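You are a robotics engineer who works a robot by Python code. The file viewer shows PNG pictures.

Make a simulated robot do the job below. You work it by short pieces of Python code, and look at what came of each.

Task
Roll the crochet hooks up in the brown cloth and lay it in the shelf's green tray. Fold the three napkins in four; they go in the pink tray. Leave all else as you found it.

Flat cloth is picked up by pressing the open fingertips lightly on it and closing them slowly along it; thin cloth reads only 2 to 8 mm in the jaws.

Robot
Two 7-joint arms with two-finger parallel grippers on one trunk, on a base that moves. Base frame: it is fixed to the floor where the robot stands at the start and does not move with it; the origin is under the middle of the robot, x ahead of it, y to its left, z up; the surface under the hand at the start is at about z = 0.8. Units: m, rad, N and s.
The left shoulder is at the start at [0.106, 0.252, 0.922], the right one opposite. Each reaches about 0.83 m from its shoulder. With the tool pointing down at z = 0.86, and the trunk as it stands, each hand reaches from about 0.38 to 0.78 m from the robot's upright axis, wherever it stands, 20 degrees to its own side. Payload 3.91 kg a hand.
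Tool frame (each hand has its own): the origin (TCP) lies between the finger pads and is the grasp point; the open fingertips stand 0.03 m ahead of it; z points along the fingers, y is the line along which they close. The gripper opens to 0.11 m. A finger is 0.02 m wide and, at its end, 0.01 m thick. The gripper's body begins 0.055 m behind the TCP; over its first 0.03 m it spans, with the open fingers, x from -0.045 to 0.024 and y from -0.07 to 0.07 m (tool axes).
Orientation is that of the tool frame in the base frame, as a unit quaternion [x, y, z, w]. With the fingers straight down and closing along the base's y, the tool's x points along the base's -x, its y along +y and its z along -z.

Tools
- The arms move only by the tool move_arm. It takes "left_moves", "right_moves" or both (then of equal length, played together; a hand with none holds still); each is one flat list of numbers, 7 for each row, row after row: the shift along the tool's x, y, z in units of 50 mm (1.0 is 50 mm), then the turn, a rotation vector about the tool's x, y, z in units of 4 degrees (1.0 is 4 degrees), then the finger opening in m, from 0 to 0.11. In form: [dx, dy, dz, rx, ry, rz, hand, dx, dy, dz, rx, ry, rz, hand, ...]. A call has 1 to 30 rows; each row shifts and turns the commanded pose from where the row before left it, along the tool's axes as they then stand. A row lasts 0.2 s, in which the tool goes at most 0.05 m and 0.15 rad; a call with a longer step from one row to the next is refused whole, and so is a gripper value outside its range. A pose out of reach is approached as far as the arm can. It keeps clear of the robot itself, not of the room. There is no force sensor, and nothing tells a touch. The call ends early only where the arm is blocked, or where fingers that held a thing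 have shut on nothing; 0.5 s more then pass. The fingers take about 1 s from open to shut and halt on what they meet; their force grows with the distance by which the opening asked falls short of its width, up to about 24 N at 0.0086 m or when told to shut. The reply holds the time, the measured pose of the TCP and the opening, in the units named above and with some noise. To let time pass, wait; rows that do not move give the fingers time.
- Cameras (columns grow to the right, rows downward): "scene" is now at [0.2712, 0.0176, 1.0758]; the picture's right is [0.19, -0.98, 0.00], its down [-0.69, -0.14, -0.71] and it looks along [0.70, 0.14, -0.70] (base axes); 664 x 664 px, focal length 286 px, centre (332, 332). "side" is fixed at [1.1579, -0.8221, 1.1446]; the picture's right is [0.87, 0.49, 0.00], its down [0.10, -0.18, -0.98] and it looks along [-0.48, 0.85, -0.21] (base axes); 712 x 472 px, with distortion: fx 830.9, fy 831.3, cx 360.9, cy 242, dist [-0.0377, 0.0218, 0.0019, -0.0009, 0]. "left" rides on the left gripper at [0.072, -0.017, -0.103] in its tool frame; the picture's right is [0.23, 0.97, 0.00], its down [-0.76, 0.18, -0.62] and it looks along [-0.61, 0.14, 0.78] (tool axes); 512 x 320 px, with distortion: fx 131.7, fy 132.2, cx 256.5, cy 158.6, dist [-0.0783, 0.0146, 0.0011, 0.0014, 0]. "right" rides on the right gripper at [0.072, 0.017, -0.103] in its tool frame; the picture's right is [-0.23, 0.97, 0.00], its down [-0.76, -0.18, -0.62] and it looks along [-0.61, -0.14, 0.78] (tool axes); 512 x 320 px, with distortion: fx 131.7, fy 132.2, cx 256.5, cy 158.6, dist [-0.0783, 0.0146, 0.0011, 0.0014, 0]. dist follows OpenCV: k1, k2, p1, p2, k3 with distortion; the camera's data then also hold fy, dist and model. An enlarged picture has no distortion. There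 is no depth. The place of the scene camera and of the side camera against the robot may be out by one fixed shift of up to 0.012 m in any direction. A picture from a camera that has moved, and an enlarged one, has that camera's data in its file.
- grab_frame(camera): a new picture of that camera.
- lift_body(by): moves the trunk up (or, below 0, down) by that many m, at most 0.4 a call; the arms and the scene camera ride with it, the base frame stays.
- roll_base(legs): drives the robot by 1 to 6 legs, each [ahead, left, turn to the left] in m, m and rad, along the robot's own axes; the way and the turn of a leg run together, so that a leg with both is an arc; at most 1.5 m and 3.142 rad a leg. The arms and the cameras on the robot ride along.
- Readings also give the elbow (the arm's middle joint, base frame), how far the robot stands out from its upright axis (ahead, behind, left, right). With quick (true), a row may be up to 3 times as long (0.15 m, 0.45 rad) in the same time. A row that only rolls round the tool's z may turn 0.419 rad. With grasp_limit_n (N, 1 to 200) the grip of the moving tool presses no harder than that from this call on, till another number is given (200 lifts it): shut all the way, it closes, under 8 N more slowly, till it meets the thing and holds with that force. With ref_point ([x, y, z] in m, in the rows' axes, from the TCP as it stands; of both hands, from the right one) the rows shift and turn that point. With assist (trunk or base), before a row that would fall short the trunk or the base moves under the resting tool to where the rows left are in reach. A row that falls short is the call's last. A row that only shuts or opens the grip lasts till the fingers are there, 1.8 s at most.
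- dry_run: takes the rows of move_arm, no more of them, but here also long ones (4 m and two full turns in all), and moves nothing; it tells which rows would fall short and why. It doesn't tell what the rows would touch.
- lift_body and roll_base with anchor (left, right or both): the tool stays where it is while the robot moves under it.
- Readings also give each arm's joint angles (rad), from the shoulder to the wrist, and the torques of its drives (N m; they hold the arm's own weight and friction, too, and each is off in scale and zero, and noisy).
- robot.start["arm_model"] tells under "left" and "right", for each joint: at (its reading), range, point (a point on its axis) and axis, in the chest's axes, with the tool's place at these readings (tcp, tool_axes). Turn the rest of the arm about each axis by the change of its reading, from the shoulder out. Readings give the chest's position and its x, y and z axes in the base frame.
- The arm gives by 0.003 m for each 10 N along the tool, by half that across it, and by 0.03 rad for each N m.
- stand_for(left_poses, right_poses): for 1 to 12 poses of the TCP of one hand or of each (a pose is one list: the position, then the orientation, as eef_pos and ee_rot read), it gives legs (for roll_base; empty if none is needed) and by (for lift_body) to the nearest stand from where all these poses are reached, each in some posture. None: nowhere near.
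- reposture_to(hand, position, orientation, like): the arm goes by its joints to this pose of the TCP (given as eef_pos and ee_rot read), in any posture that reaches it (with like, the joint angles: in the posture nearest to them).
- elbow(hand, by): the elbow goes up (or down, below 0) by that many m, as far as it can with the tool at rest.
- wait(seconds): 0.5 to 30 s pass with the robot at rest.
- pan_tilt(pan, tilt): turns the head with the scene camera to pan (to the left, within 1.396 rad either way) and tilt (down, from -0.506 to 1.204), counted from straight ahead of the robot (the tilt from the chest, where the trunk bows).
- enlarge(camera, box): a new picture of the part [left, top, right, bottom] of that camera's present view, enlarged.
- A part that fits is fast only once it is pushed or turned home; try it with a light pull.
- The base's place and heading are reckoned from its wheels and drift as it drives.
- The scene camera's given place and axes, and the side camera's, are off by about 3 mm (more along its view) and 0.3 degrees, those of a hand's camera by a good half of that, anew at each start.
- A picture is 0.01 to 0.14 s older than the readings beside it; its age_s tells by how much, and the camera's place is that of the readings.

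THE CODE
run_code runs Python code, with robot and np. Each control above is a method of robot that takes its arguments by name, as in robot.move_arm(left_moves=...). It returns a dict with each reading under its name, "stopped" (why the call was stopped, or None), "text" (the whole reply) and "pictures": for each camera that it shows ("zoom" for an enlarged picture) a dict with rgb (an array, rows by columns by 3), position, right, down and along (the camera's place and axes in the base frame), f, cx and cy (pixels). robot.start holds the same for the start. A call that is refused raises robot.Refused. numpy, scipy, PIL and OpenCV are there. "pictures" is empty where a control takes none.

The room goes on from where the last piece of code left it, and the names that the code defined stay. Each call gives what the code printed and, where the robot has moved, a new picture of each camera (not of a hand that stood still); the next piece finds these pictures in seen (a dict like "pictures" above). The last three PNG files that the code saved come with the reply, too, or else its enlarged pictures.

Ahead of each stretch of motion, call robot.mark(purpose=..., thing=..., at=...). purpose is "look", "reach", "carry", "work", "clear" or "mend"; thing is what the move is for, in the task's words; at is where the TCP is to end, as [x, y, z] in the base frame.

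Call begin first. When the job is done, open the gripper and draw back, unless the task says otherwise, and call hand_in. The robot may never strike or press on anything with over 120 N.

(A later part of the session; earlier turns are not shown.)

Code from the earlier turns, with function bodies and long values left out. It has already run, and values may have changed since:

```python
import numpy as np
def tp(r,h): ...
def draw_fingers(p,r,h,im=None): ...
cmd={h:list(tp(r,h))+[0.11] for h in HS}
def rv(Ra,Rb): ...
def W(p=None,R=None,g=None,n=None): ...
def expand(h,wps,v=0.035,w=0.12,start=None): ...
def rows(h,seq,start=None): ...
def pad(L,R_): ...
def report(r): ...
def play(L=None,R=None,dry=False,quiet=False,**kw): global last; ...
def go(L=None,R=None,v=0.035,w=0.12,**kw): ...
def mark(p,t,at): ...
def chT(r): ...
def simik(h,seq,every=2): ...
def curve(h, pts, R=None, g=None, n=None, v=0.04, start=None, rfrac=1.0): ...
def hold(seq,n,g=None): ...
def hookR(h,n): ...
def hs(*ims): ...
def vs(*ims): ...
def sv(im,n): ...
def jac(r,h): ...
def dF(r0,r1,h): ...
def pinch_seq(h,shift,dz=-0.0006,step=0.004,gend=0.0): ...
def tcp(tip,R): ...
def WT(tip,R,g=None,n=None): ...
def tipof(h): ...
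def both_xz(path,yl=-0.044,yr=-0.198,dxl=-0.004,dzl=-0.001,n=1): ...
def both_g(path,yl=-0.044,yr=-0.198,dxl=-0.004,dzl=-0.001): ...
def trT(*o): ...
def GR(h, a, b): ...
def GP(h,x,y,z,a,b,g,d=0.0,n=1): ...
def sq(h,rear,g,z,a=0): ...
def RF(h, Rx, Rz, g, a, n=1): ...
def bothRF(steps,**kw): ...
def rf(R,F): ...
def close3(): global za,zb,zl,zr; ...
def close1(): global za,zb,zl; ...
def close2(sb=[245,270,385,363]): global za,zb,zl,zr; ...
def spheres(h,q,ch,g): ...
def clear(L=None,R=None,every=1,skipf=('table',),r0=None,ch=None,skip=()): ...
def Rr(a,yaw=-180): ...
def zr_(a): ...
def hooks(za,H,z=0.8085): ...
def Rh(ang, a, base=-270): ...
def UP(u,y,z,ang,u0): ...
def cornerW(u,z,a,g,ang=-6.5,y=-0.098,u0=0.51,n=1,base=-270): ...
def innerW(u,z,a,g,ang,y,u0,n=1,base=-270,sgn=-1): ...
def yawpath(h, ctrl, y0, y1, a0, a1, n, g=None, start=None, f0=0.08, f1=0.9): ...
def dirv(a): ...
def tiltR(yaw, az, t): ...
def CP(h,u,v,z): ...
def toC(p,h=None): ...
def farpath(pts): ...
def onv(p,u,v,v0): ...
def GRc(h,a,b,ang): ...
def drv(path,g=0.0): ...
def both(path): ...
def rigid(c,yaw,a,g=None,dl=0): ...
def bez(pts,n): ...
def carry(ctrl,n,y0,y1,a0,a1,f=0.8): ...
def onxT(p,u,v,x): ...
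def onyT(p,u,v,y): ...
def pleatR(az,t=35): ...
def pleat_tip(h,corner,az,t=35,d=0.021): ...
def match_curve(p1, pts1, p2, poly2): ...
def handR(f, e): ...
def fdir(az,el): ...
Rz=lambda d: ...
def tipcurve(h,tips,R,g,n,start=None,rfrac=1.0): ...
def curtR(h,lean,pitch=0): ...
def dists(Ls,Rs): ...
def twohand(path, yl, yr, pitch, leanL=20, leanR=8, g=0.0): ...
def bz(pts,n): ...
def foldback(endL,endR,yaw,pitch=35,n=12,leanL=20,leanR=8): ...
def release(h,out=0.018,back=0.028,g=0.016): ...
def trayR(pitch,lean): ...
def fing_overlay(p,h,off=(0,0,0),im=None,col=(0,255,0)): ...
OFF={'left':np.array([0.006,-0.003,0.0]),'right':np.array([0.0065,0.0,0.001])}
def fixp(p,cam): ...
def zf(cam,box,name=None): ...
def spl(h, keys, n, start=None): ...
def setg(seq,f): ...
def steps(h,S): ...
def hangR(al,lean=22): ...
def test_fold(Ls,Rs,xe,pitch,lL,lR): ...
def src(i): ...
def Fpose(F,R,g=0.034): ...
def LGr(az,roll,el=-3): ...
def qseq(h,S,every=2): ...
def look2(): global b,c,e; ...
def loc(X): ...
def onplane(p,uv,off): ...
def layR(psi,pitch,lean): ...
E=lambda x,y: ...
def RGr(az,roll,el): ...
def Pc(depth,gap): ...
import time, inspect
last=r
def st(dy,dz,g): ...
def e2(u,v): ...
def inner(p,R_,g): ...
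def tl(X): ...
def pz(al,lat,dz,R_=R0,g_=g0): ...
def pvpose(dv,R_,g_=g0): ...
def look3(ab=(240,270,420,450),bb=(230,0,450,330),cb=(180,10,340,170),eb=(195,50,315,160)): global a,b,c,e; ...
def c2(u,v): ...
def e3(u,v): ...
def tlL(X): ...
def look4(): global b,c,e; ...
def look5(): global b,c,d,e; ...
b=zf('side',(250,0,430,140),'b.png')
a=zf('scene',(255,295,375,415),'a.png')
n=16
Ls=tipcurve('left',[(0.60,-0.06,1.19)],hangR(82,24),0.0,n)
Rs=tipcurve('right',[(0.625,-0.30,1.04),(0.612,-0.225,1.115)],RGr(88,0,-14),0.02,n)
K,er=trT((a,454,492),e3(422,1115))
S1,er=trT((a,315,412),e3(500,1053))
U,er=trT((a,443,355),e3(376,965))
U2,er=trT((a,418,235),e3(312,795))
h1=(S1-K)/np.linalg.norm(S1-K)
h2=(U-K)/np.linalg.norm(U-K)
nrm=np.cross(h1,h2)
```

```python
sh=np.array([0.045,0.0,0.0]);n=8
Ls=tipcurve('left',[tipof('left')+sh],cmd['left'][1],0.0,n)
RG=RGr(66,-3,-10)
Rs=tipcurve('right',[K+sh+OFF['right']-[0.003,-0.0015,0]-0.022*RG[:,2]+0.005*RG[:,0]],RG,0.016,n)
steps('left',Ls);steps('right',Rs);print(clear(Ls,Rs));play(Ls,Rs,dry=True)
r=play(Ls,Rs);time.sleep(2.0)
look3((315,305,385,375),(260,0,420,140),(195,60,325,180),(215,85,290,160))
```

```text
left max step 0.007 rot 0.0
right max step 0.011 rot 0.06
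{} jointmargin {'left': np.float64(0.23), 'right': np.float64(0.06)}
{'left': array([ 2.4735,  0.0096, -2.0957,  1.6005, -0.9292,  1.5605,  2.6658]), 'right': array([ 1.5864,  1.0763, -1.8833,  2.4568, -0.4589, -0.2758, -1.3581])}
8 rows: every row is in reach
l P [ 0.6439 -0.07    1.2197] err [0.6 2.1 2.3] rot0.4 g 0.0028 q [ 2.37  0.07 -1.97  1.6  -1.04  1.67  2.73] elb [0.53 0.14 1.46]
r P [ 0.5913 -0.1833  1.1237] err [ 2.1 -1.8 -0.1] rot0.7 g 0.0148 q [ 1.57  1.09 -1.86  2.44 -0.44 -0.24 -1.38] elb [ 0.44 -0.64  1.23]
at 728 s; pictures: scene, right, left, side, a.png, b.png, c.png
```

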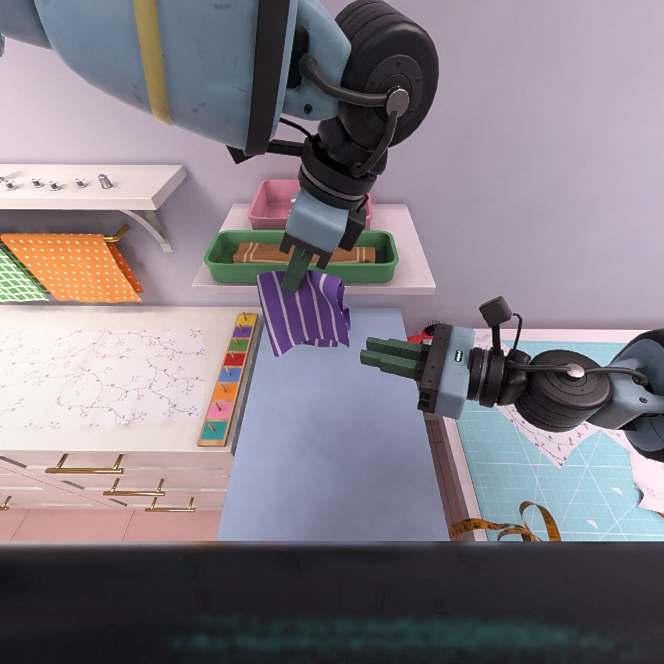

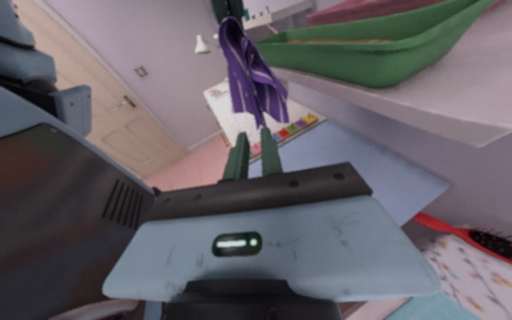

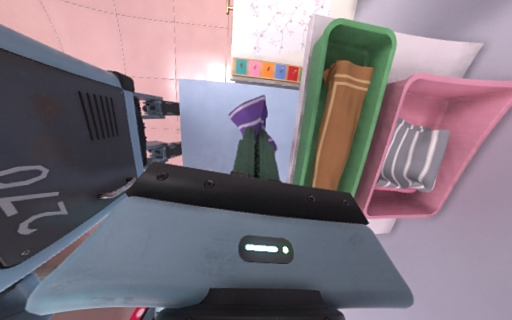

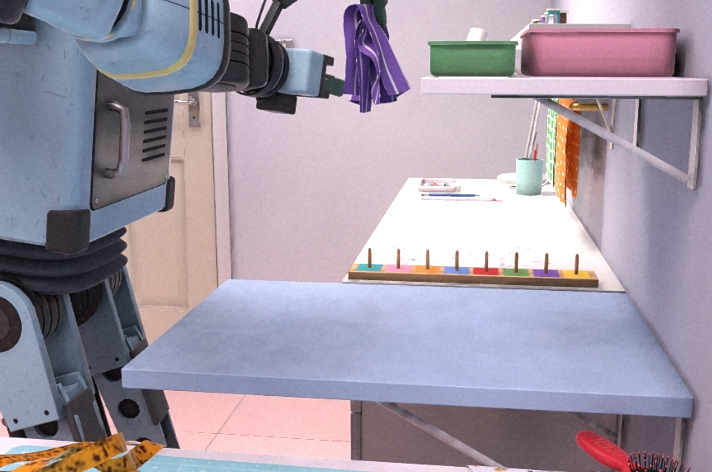

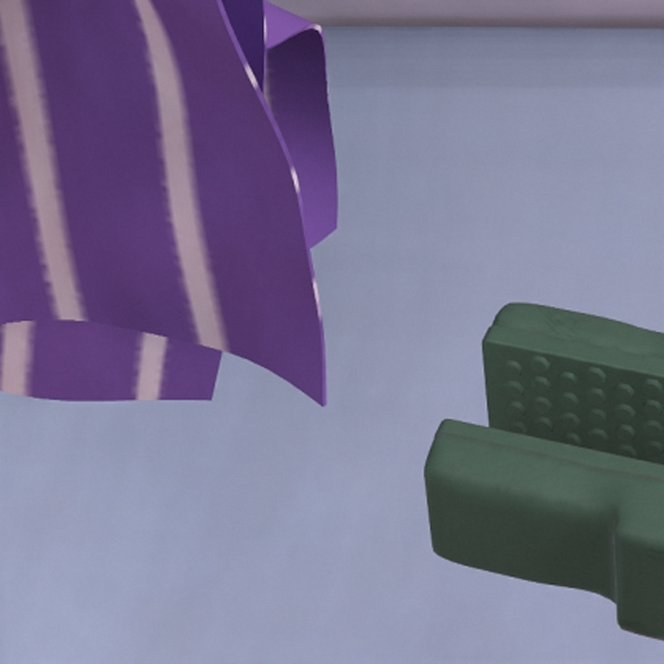

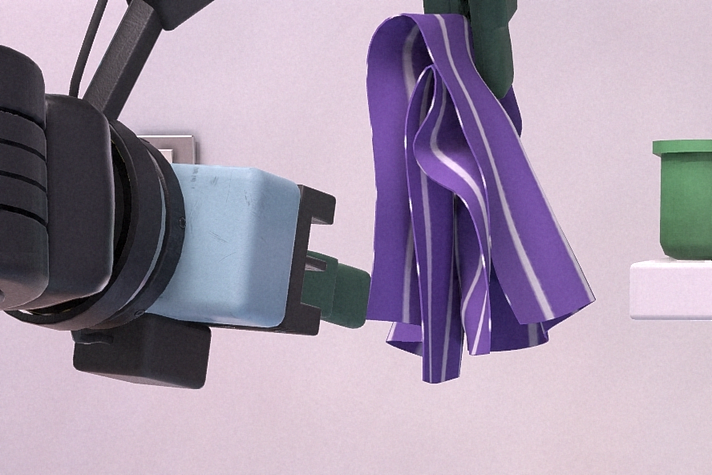

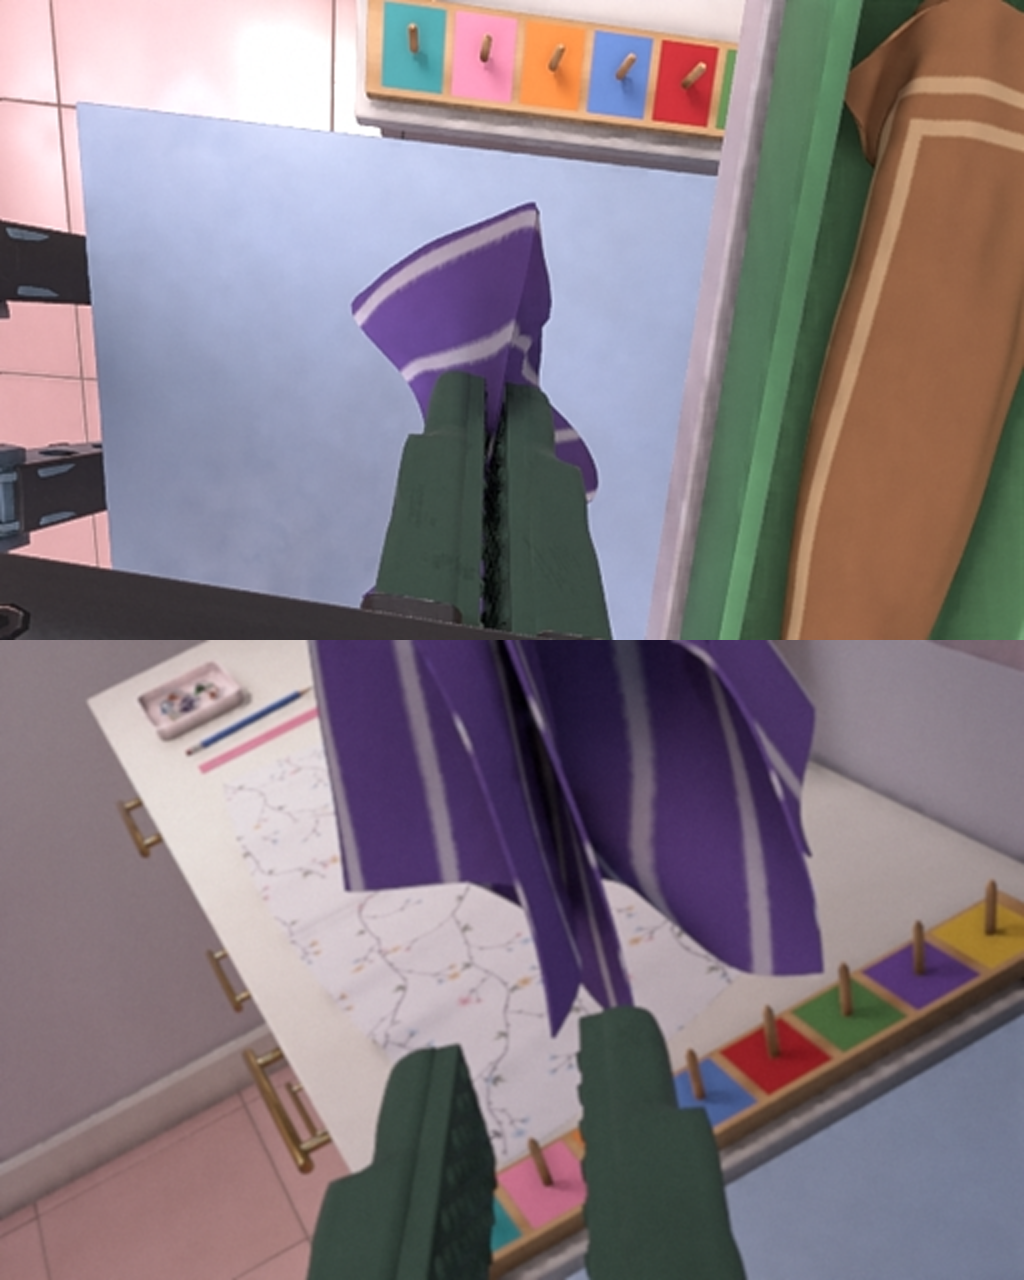

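```python
P,R=tp(last,'right')
for k,v in {'K':[(a,324,406),e3(555,1038)],'Kb':[(a,324,406),(b,368,319)],'far tip':[(a,484,340),e3(581,1020)],'near tip':[(a,446,420),e3(459,1046)],'Li':[(a,211,399),(b,423,381)],'Li hem':[(a,225,340),e3(595,862)]}.items():
    X,er=trT(*v);print(k,X,er,tl(X))
```

```text
K [ 0.6059 -0.1359  1.1091] [0.0002, 0.0002] [-0.0043  0.0008  0.0535]
Kb [ 0.6079 -0.1356  1.1093] [0.0015, 0.0015] [-0.0038  0.0025  0.0544]
far tip [ 0.6042 -0.1584  1.1265] [0.0005, 0.0005] [0.0095 0.0075 0.0294]
near tip [ 0.589  -0.1518  1.1274] [0.0004, 0.0004] [ 0.0095 -0.0092  0.0293]
Li [ 0.6271 -0.1191  1.0858] [0.0009, 0.0009] [-0.0224  0.0145  0.081 ]
Li hem [ 0.6202 -0.1203  1.1189] [0.0071, 0.0071] [0.0092 0.007  0.0714]
at 728 s; pictures: none, as the robot has not moved
```

```python
P0,R0,g0=cmd['right']
Rs=tipcurve('right',[P0+R0@[0.001,0.0025,0.0435+0.03]],R0,0.016,5)
r=play(None,Rs);time.sleep(0.5)
look3((315,305,385,375),(300,40,420,130),(195,60,325,180),(225,100,285,165))
```

```text
l P [ 0.6439 -0.0699  1.2197] err [0.6 2.2 2.3] rot0.4 g 0.0028 q [ 2.37  0.07 -1.97  1.6  -1.04  1.67  2.73] elb [0.53 0.14 1.46]
r P [ 0.6107 -0.1444  1.1166] err [ 1.6 -1.2 -0.5] rot0.9 g 0.0148 q [ 1.57  0.92 -1.85  2.36 -0.4  -0.32 -1.38] elb [ 0.48 -0.61  1.22]
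at 730 s; pictures: scene, right, side, a.png, b.png, c.png
```

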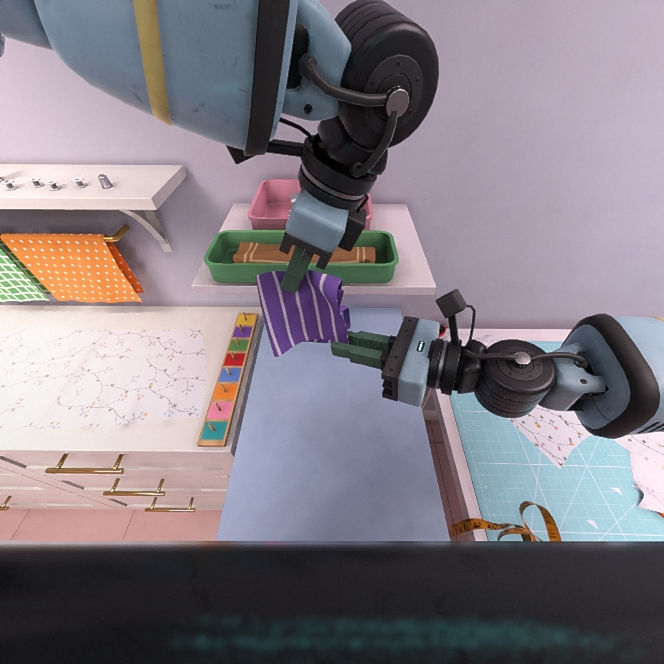

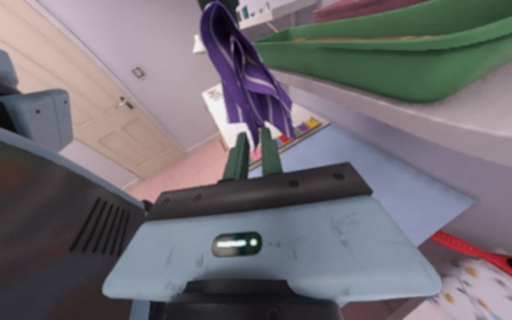

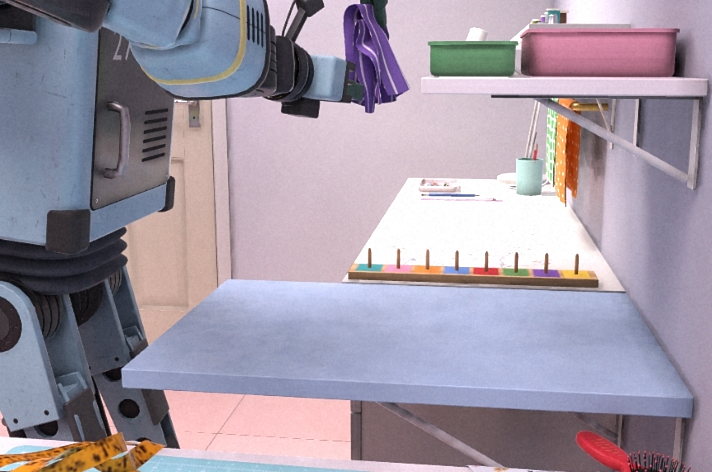

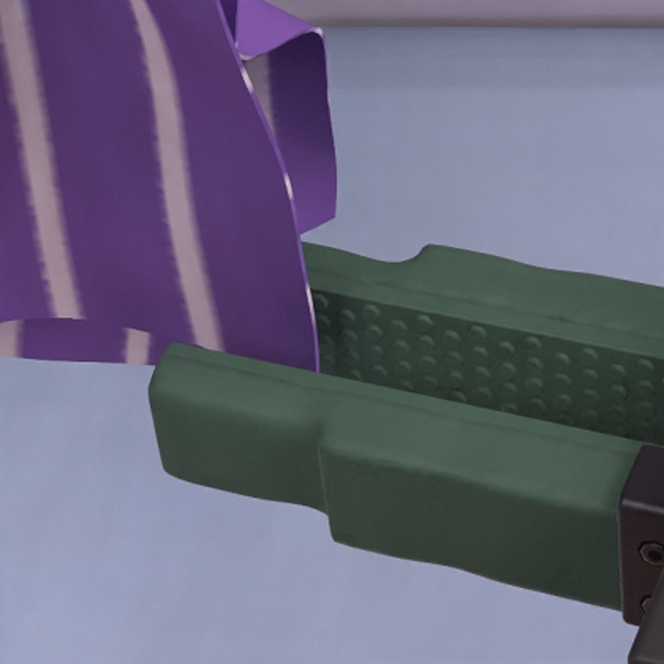

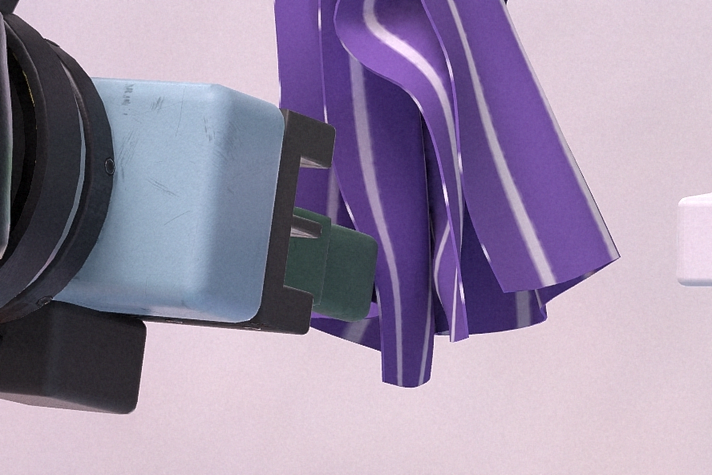

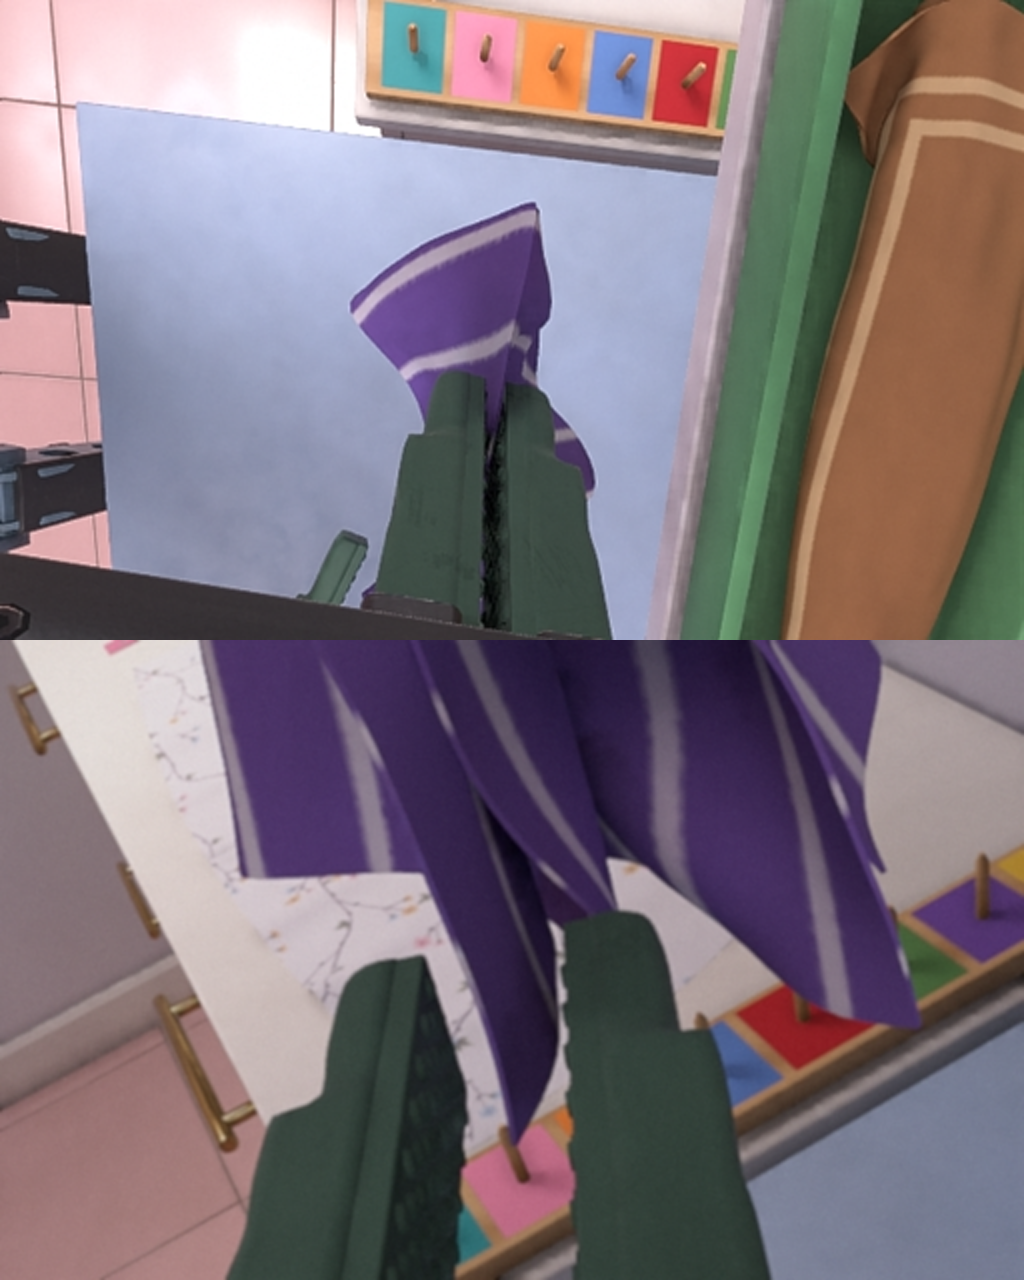

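```python
P0,R0,g0=cmd['right']
r=play(None,[(P0,R0,0.0),(P0,R0,0.0)])
n=30
Ls=spl('left',[(6,(0.635,-0.035,1.165),hangR(57,16)),(10,(0.628,-0.018,1.14),hangR(33,10)),(14,(0.625,0.015,1.16),hangR(7,12)),(22,(0.615,0.07,1.12),hangR(-46,35)),(30,(0.60,0.085,1.04),LGr(-90,0,-22))],n)
Ls=setg(Ls,lambda i:0.0 if i<9 else 0.024)
Rs=spl('right',[(6,(0.615,-0.122,1.118),RGr(74,-2,-20)),(12,(0.605,-0.128,1.135),RGr(83,0,-38)),(22,(0.60,-0.128,1.175),hangR(90,18)),(30,(0.60,-0.125,1.185),hangR(90,-8))],n)
steps('left',Ls);steps('right',Rs);dists(Ls,Rs);print(clear(Ls,Rs));play(Ls,Rs,dry=True)
```

```text
l P [ 0.644  -0.0698  1.2197] err [0.7 2.3 2.3] rot0.4 g 0.0028 q [ 2.37  0.07 -1.97  1.6  -1.04  1.67  2.73] elb [0.53 0.14 1.46]
r P [ 0.6108 -0.1443  1.1169] err [ 1.8 -1.1 -0.2] rot0.9 g 0.0017 q [ 1.57  0.92 -1.85  2.36 -0.4  -0.32 -1.38] elb [ 0.48 -0.61  1.22]
left max step 0.014 rot 0.129
right max step 0.006 rot 0.065
[0.099 0.099 0.1   0.1   0.101 0.101 0.101 0.102 0.105 0.111 0.118 0.128 0.137 0.147 0.155 0.163 0.171 0.178 0.185 0.192 0.199 0.206 0.213 0.22
 0.227 0.234 0.24  0.246 0.251 0.255]
{} jointmargin {'left': np.float64(0.05), 'right': np.float64(0.12)}
{'left': array([ 1.1646,  1.3261, -1.406 ,  1.9997, -0.5489,  0.8368, -1.5817]), 'right': array([ 2.2603,  0.1864, -1.7571,  1.7519, -1.0422,  1.5566, -0.0961])}
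30 rows: every row is in reach
at 732 s; pictures: scene, right, side
```

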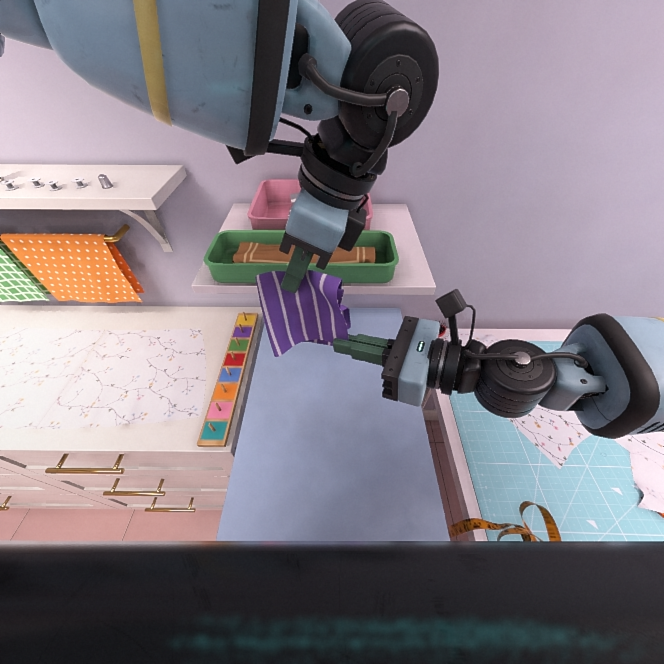

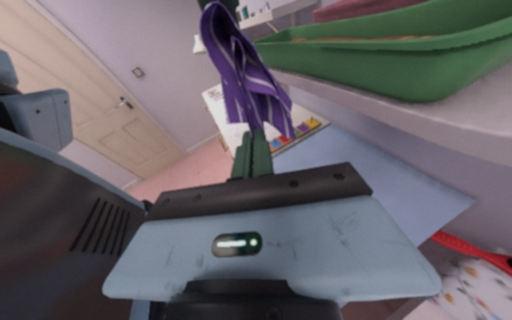

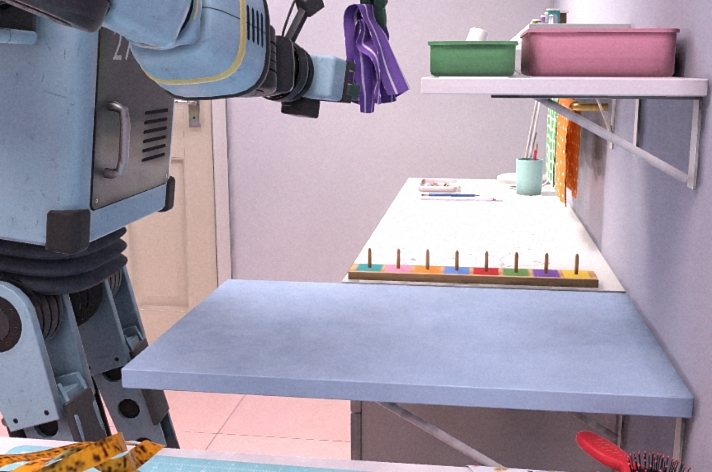

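```python
mark('mend','purple napkin',Rs[-1][0])
r=play(Ls,Rs);time.sleep(2.5)
look3()
```

```text
l P [0.6001 0.1141 1.0525] err [0.1 1.3 1.3] rot0.5 g 0.0244 q [ 1.52  1.33 -1.8   2.   -0.42  0.8  -1.69] elb [0.36 0.46 1.23]
r P [ 0.6011 -0.1222  1.2144] err [ 1.1 -1.3 -0.3] rot0.8 g 0.0017 q [ 2.42  0.14 -1.93  1.76 -0.91  1.42 -0.2 ] elb [ 0.52 -0.38  1.47]
at 743 s; pictures: scene, right, left, side, a.png, b.png, c.png
```

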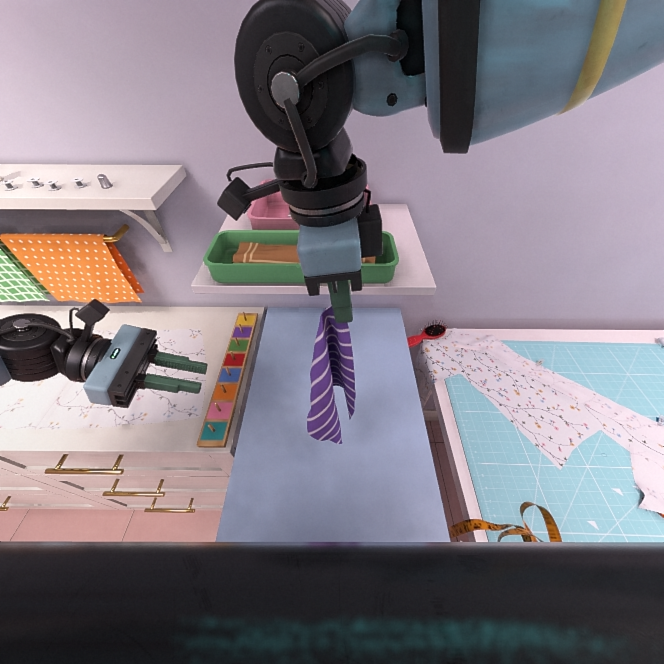

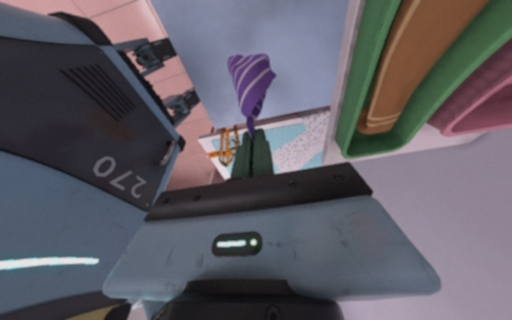

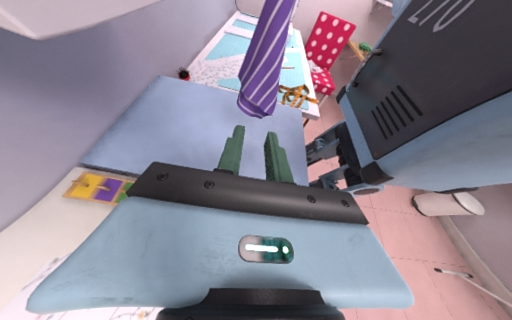

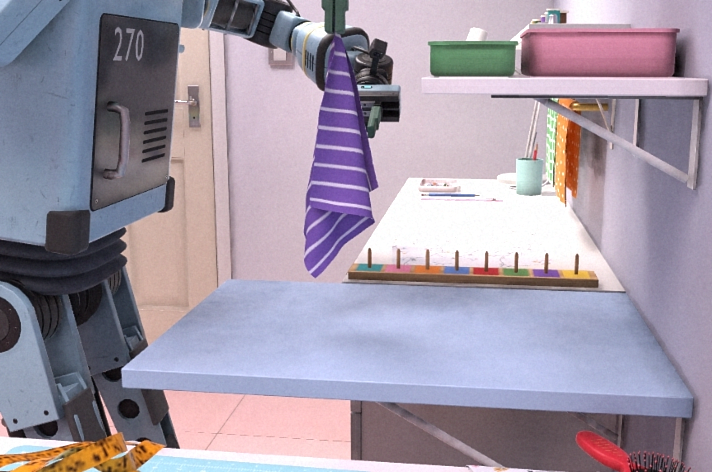

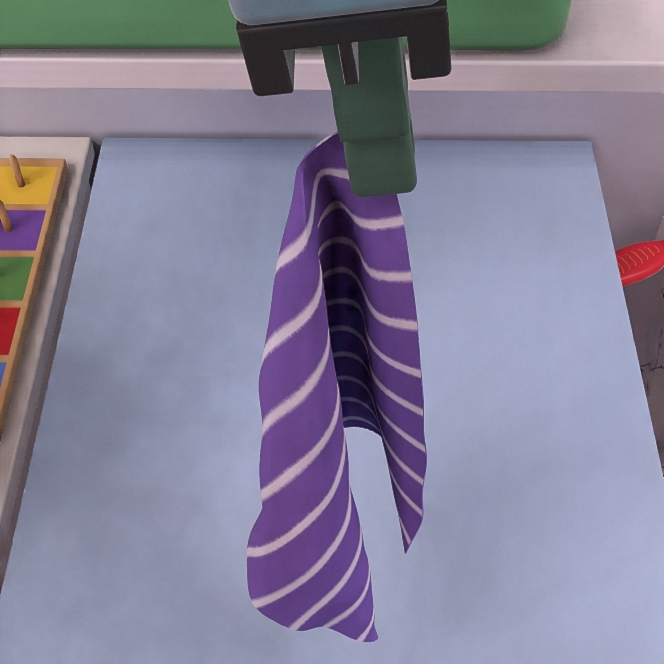

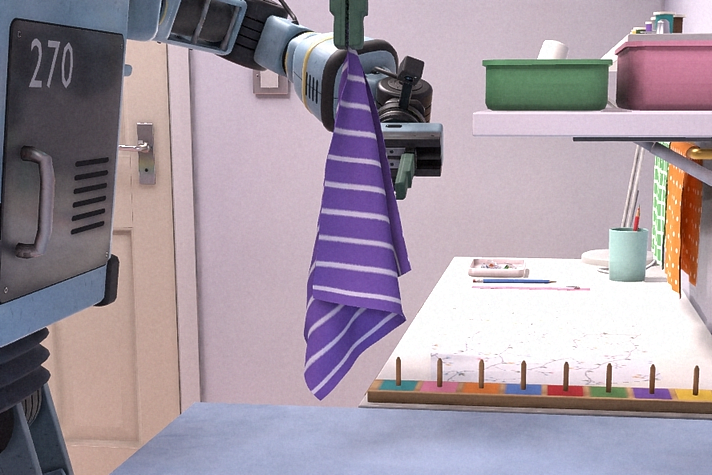

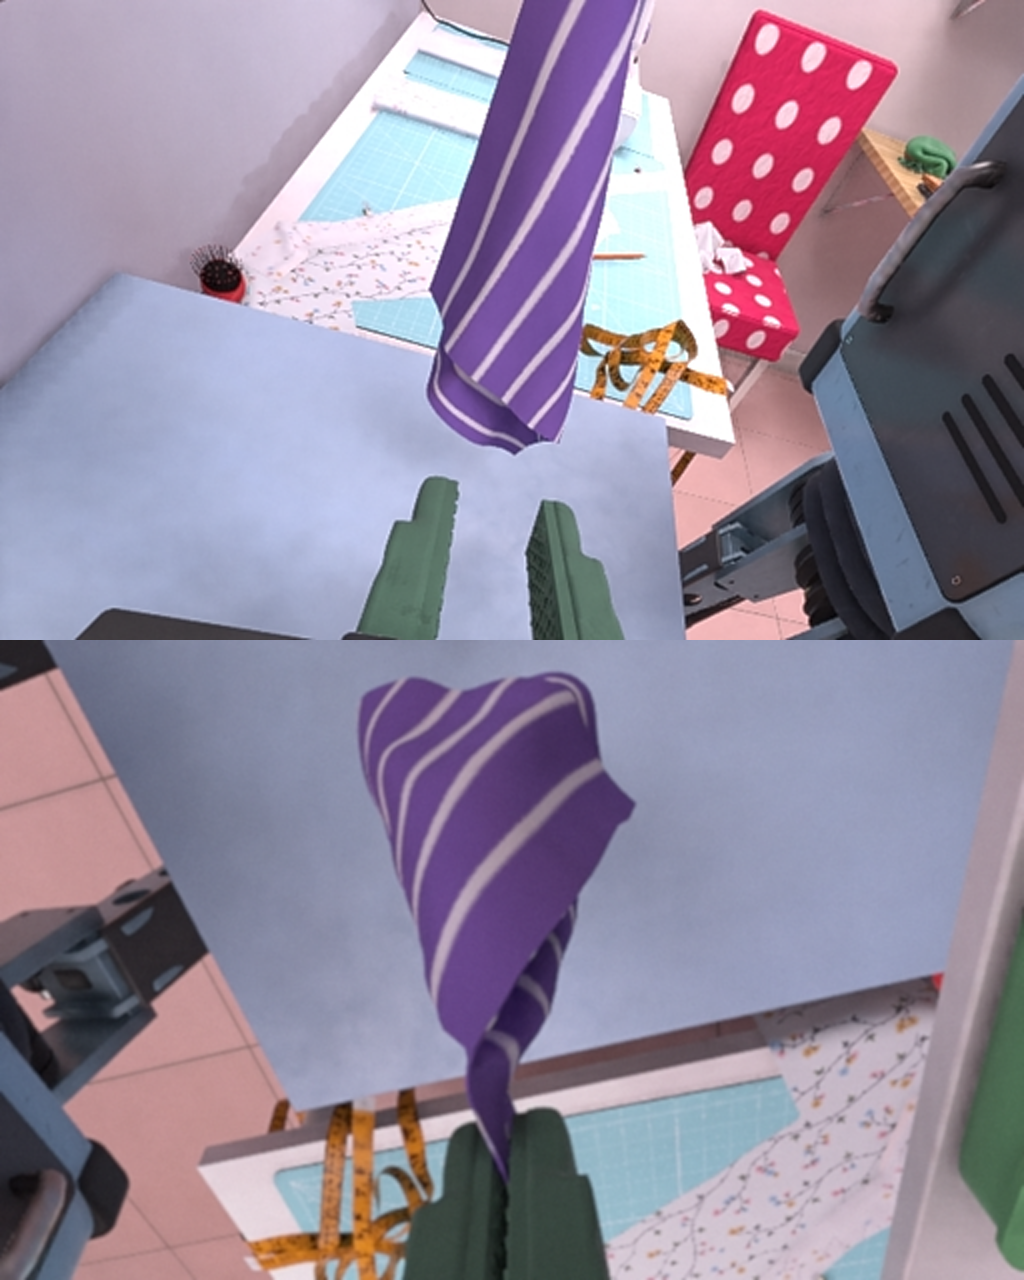

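```python
CB,er=trT((b,410,270),c2(431,290),e3(634,803));print('B',CB,er)
S1,er=trT(c2(443,312),e3(600,765));print('s1',S1,er)
S2,er=trT(c2(447,352),e3(580,700));print('s2',S2,er)
h1=S1-CB;print(np.degrees(np.arctan2(h1[1],h1[0])),np.degrees(np.arcsin(h1[2]/np.linalg.norm(h1))),tipof('right')-OFF['right'])
```

```text
B [ 0.6477 -0.1203  0.9893] [0.0037, 0.0029, 0.0009]
s1 [ 0.6354 -0.106   0.987 ] [0.0005, 0.0005]
s2 [ 0.6303 -0.0874  0.9746] [0.0022, 0.0022]
130.53242609370966 -7.168666915218807 [ 0.5935 -0.125   1.184 ]
at 743 s; pictures: none, as the robot has not moved
```

```python
n=22
Rs=tipcurve('right',[(0.625,-0.125,1.185)],hangR(225,-15),0.0,n)
RG=LGr(-89,-5,-16)
Ls=tipcurve('left',[(0.586,-0.015,1.01)],RG,0.024,n)
steps('right',Rs);clear(Ls,Rs)
mark('reach','purple napkin',Ls[-1][0])
r=play(Ls,Rs);time.sleep(2.5)
look3((265,340,375,450),(270,100,420,280),(205,50,315,160),(205,10,315,110))
```

```text
right max step 0.001 rot 0.128
{} jointmargin {'left': np.float64(0.44), 'right': np.float64(0.48)}
l P [0.5858 0.0148 1.0199] err [0.4 1.  1.6] rot0.3 g 0.0244 q [ 1.34  1.13 -1.78  2.08 -0.3   0.49 -1.92] elb [0.42 0.43 1.19]
r P [ 0.6206 -0.1318  1.2141] err [ 1.1 -1.3  0.1] rot0.8 g 0.0017 q [ 2.16  0.42 -1.64  1.97 -1.31  1.33 -2.39] elb [ 0.55 -0.47  1.4 ]
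at 749 s; pictures: scene, right, left, side, a.png, b.png, c.png
```

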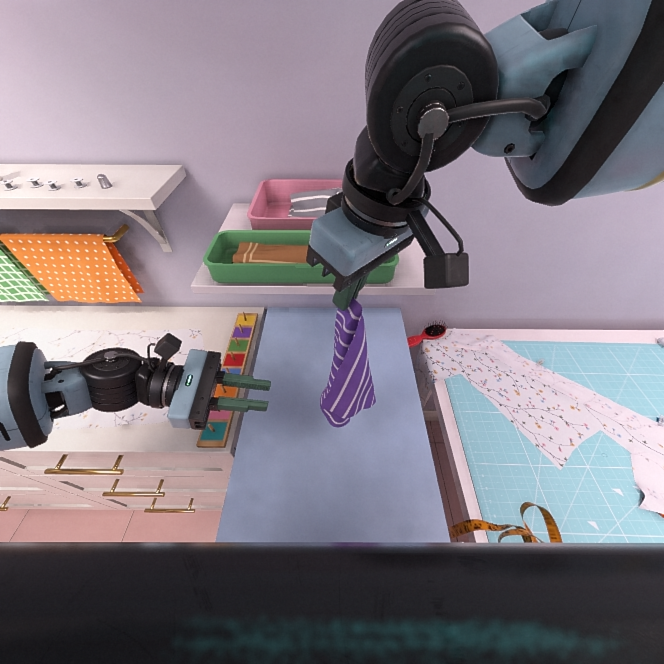

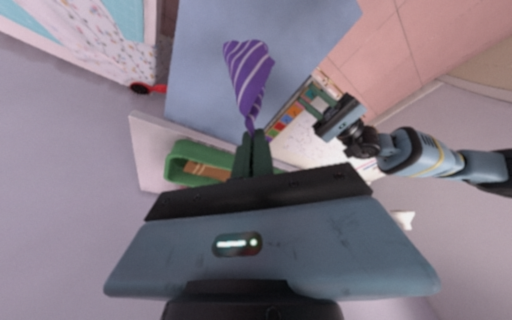

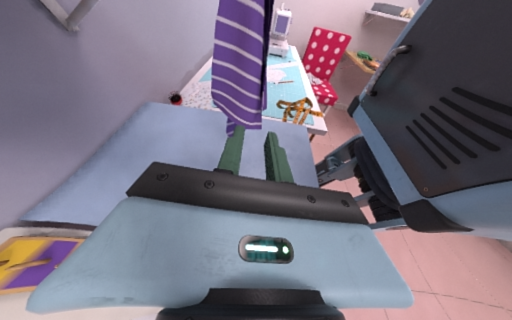

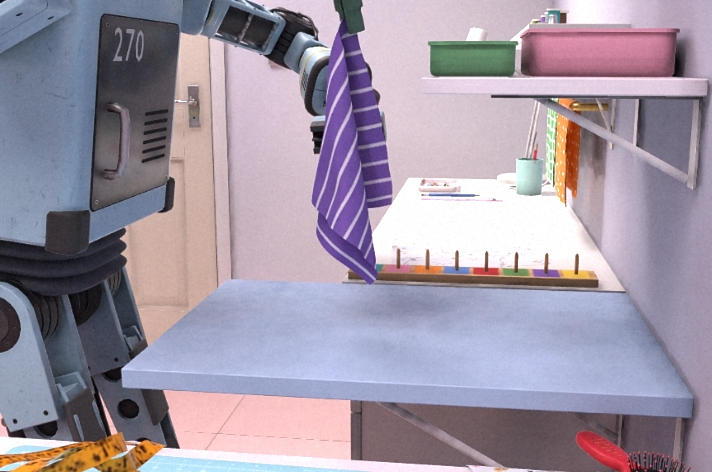

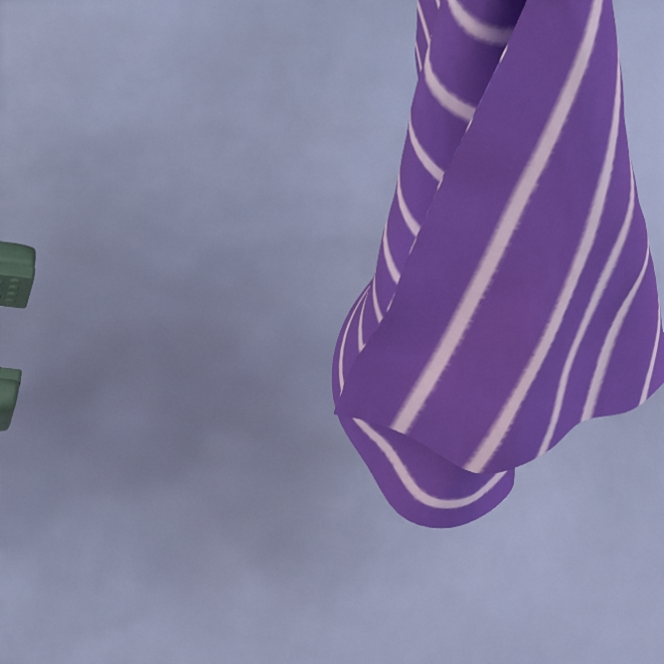

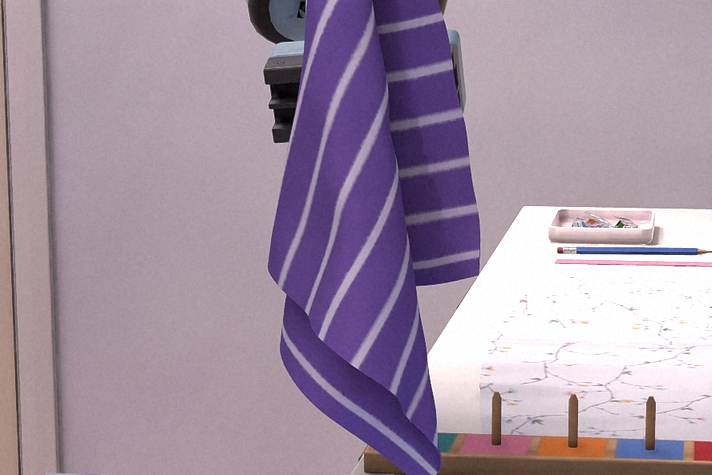

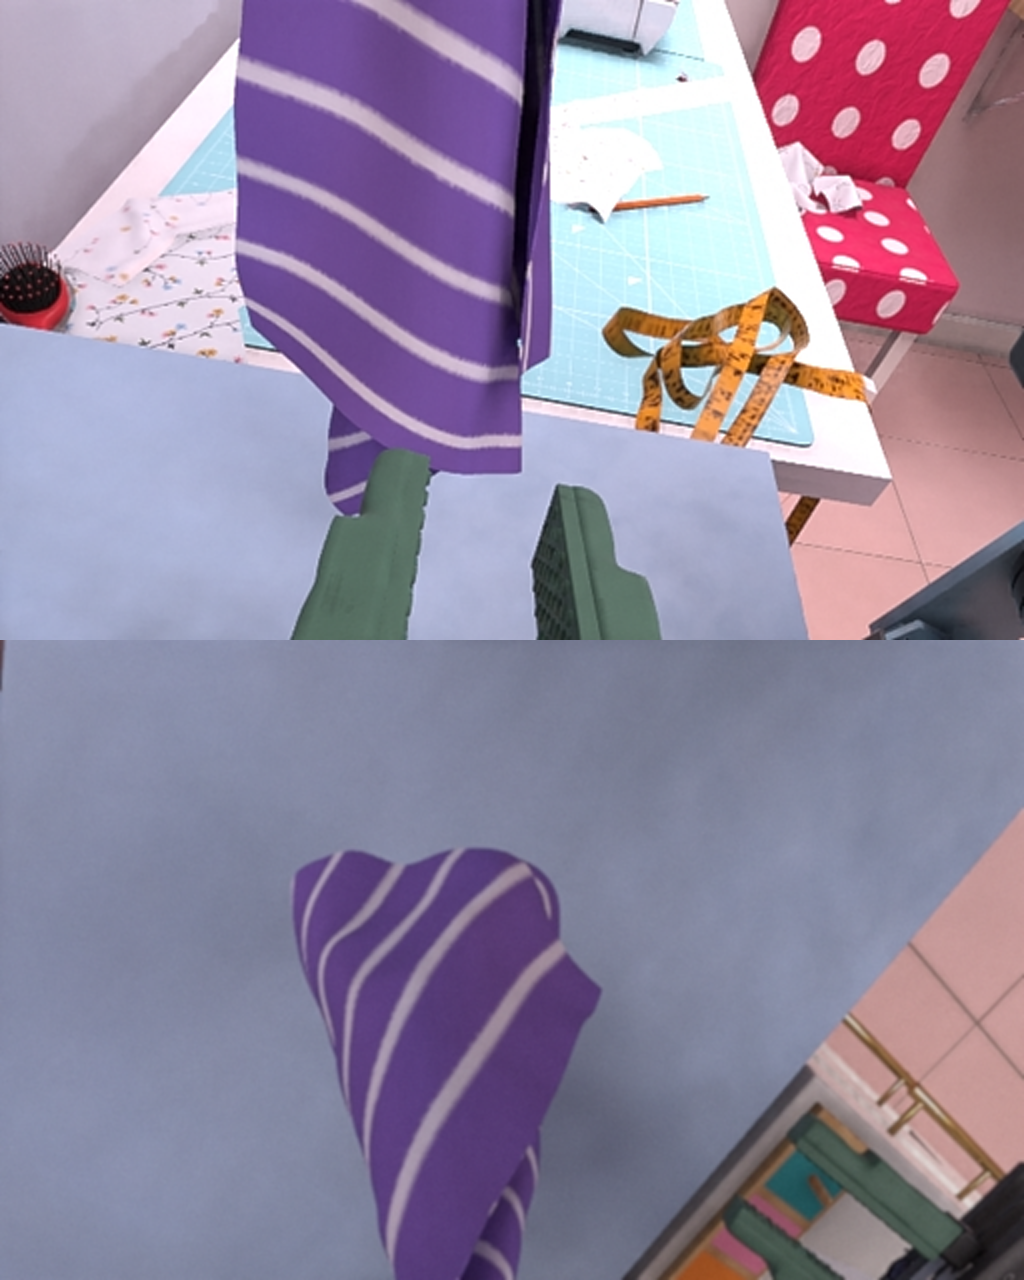

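```python
CB,er=trT((a,334,413),e3(601,990));print('B',CB,er,trT((a,334,413),c2(520,342)))
S1,er=trT((a,399,430),e3(562,950));print('s1',S1,er)
S2,er=trT((a,475,470),e3(525,865),(b,283,289));print('s2',S2,er)
look3((305,375,355,435),(290,130,400,260),(240,70,290,135),(245,35,295,85))
```

```text
B [ 0.5795 -0.0919  0.9756] [0.0008, 0.0008] (array([ 0.5726, -0.0935,  0.9986]), [0.0037, 0.0037])
s1 [ 0.5784 -0.1098  0.9684] [0.0, 0.0]
s2 [ 0.5705 -0.1317  0.9595] [0.0001, 0.0025, 0.0024]
at 749 s; pictures: a.png, b.png, c.png
```

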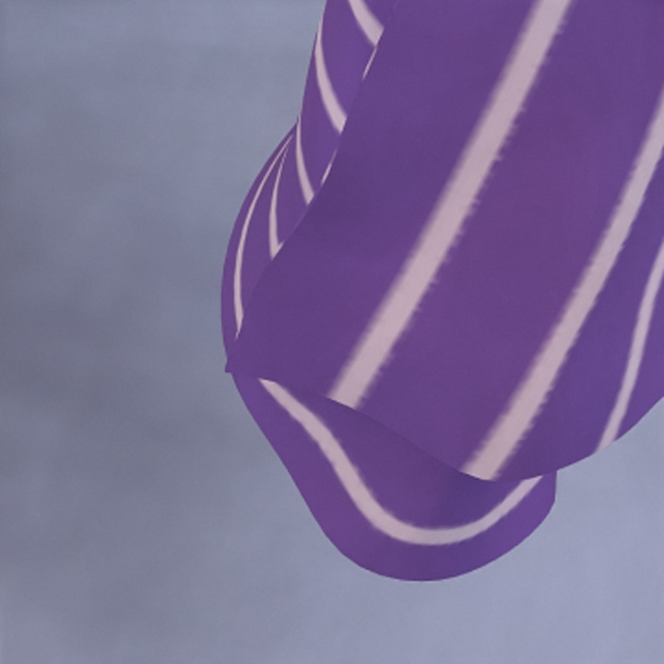

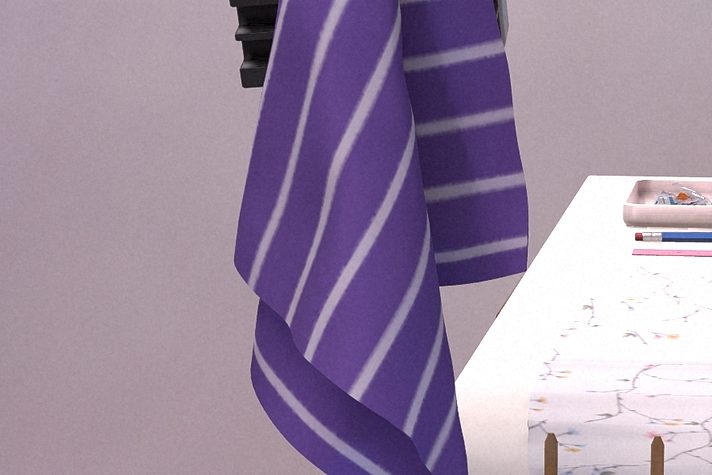

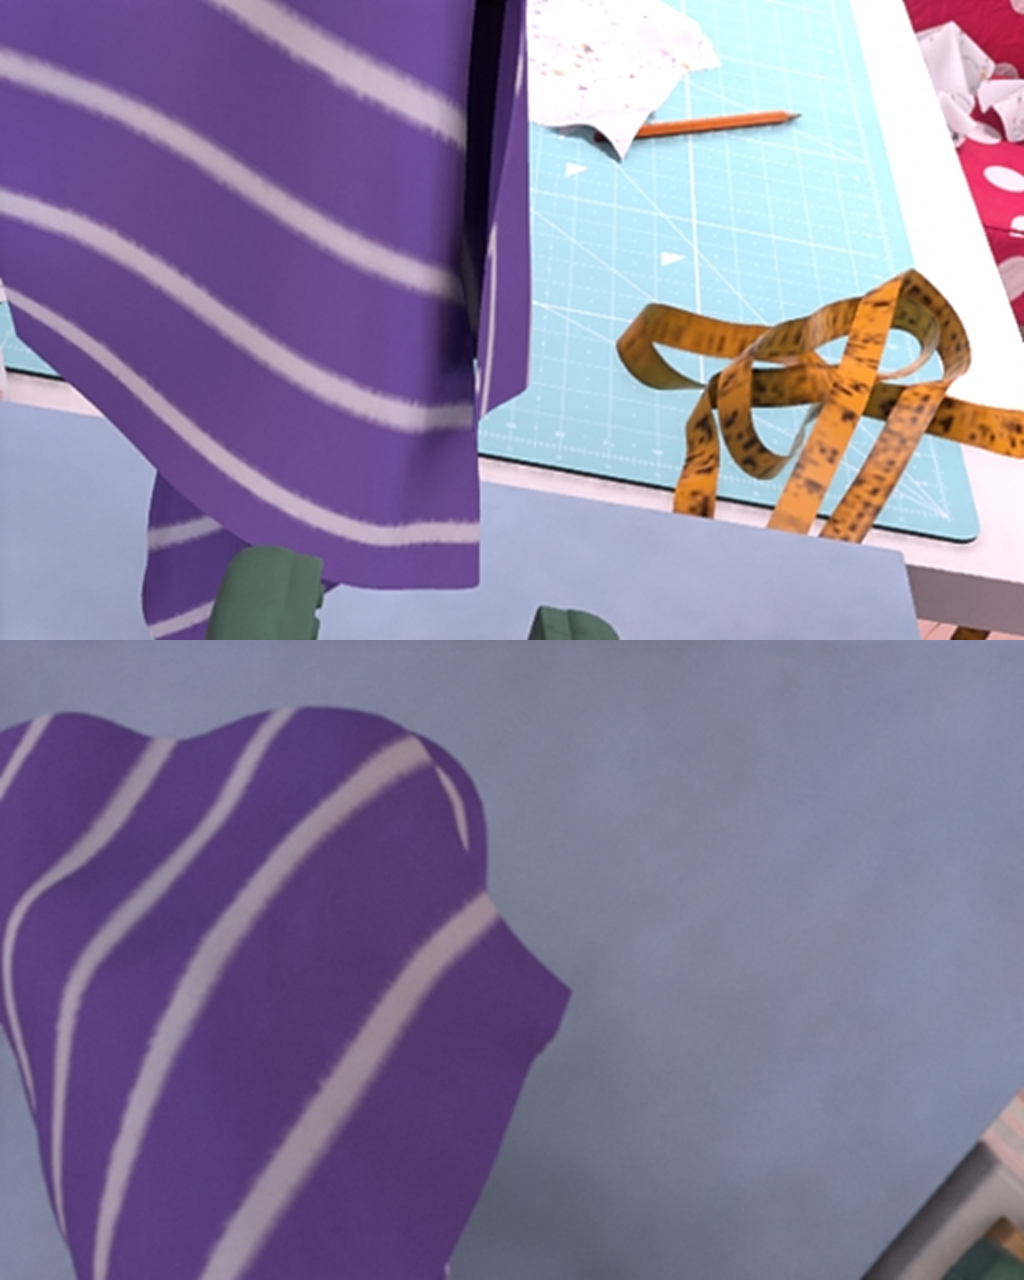

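```python
n=7
Rs=tipcurve('right',[(0.628,-0.12,1.185)],hangR(218,-36),0.0,n)
Ls=tipcurve('left',[(0.58,-0.035,0.995)],LGr(-90,0,-18),0.02,n)
steps('right',Rs);clear(Ls,Rs)
r=play(Ls,Rs);time.sleep(2.5)
look3((280,360,370,450),(280,110,420,280),(215,65,305,160),(215,0,315,100))
```

```text
right max step 0.001 rot 0.066
{} jointmargin {'left': np.float64(0.43), 'right': np.float64(0.25)}
l P [ 0.5804 -0.0053  1.0057] err [0.4 1.1 1.4] rot0.3 g 0.0213 q [ 1.37  1.06 -1.84  2.08 -0.33  0.42 -1.82] elb [0.43 0.42 1.19]
r P [ 0.6151 -0.1316  1.2096] err [ 1.  -0.7  0.3] rot0.7 g 0.0017 q [ 2.17  0.54 -1.68  2.26 -1.74  1.12 -1.98] elb [ 0.53 -0.51  1.4 ]
at 752 s; pictures: scene, right, left, side, a.png, b.png, c.png
```

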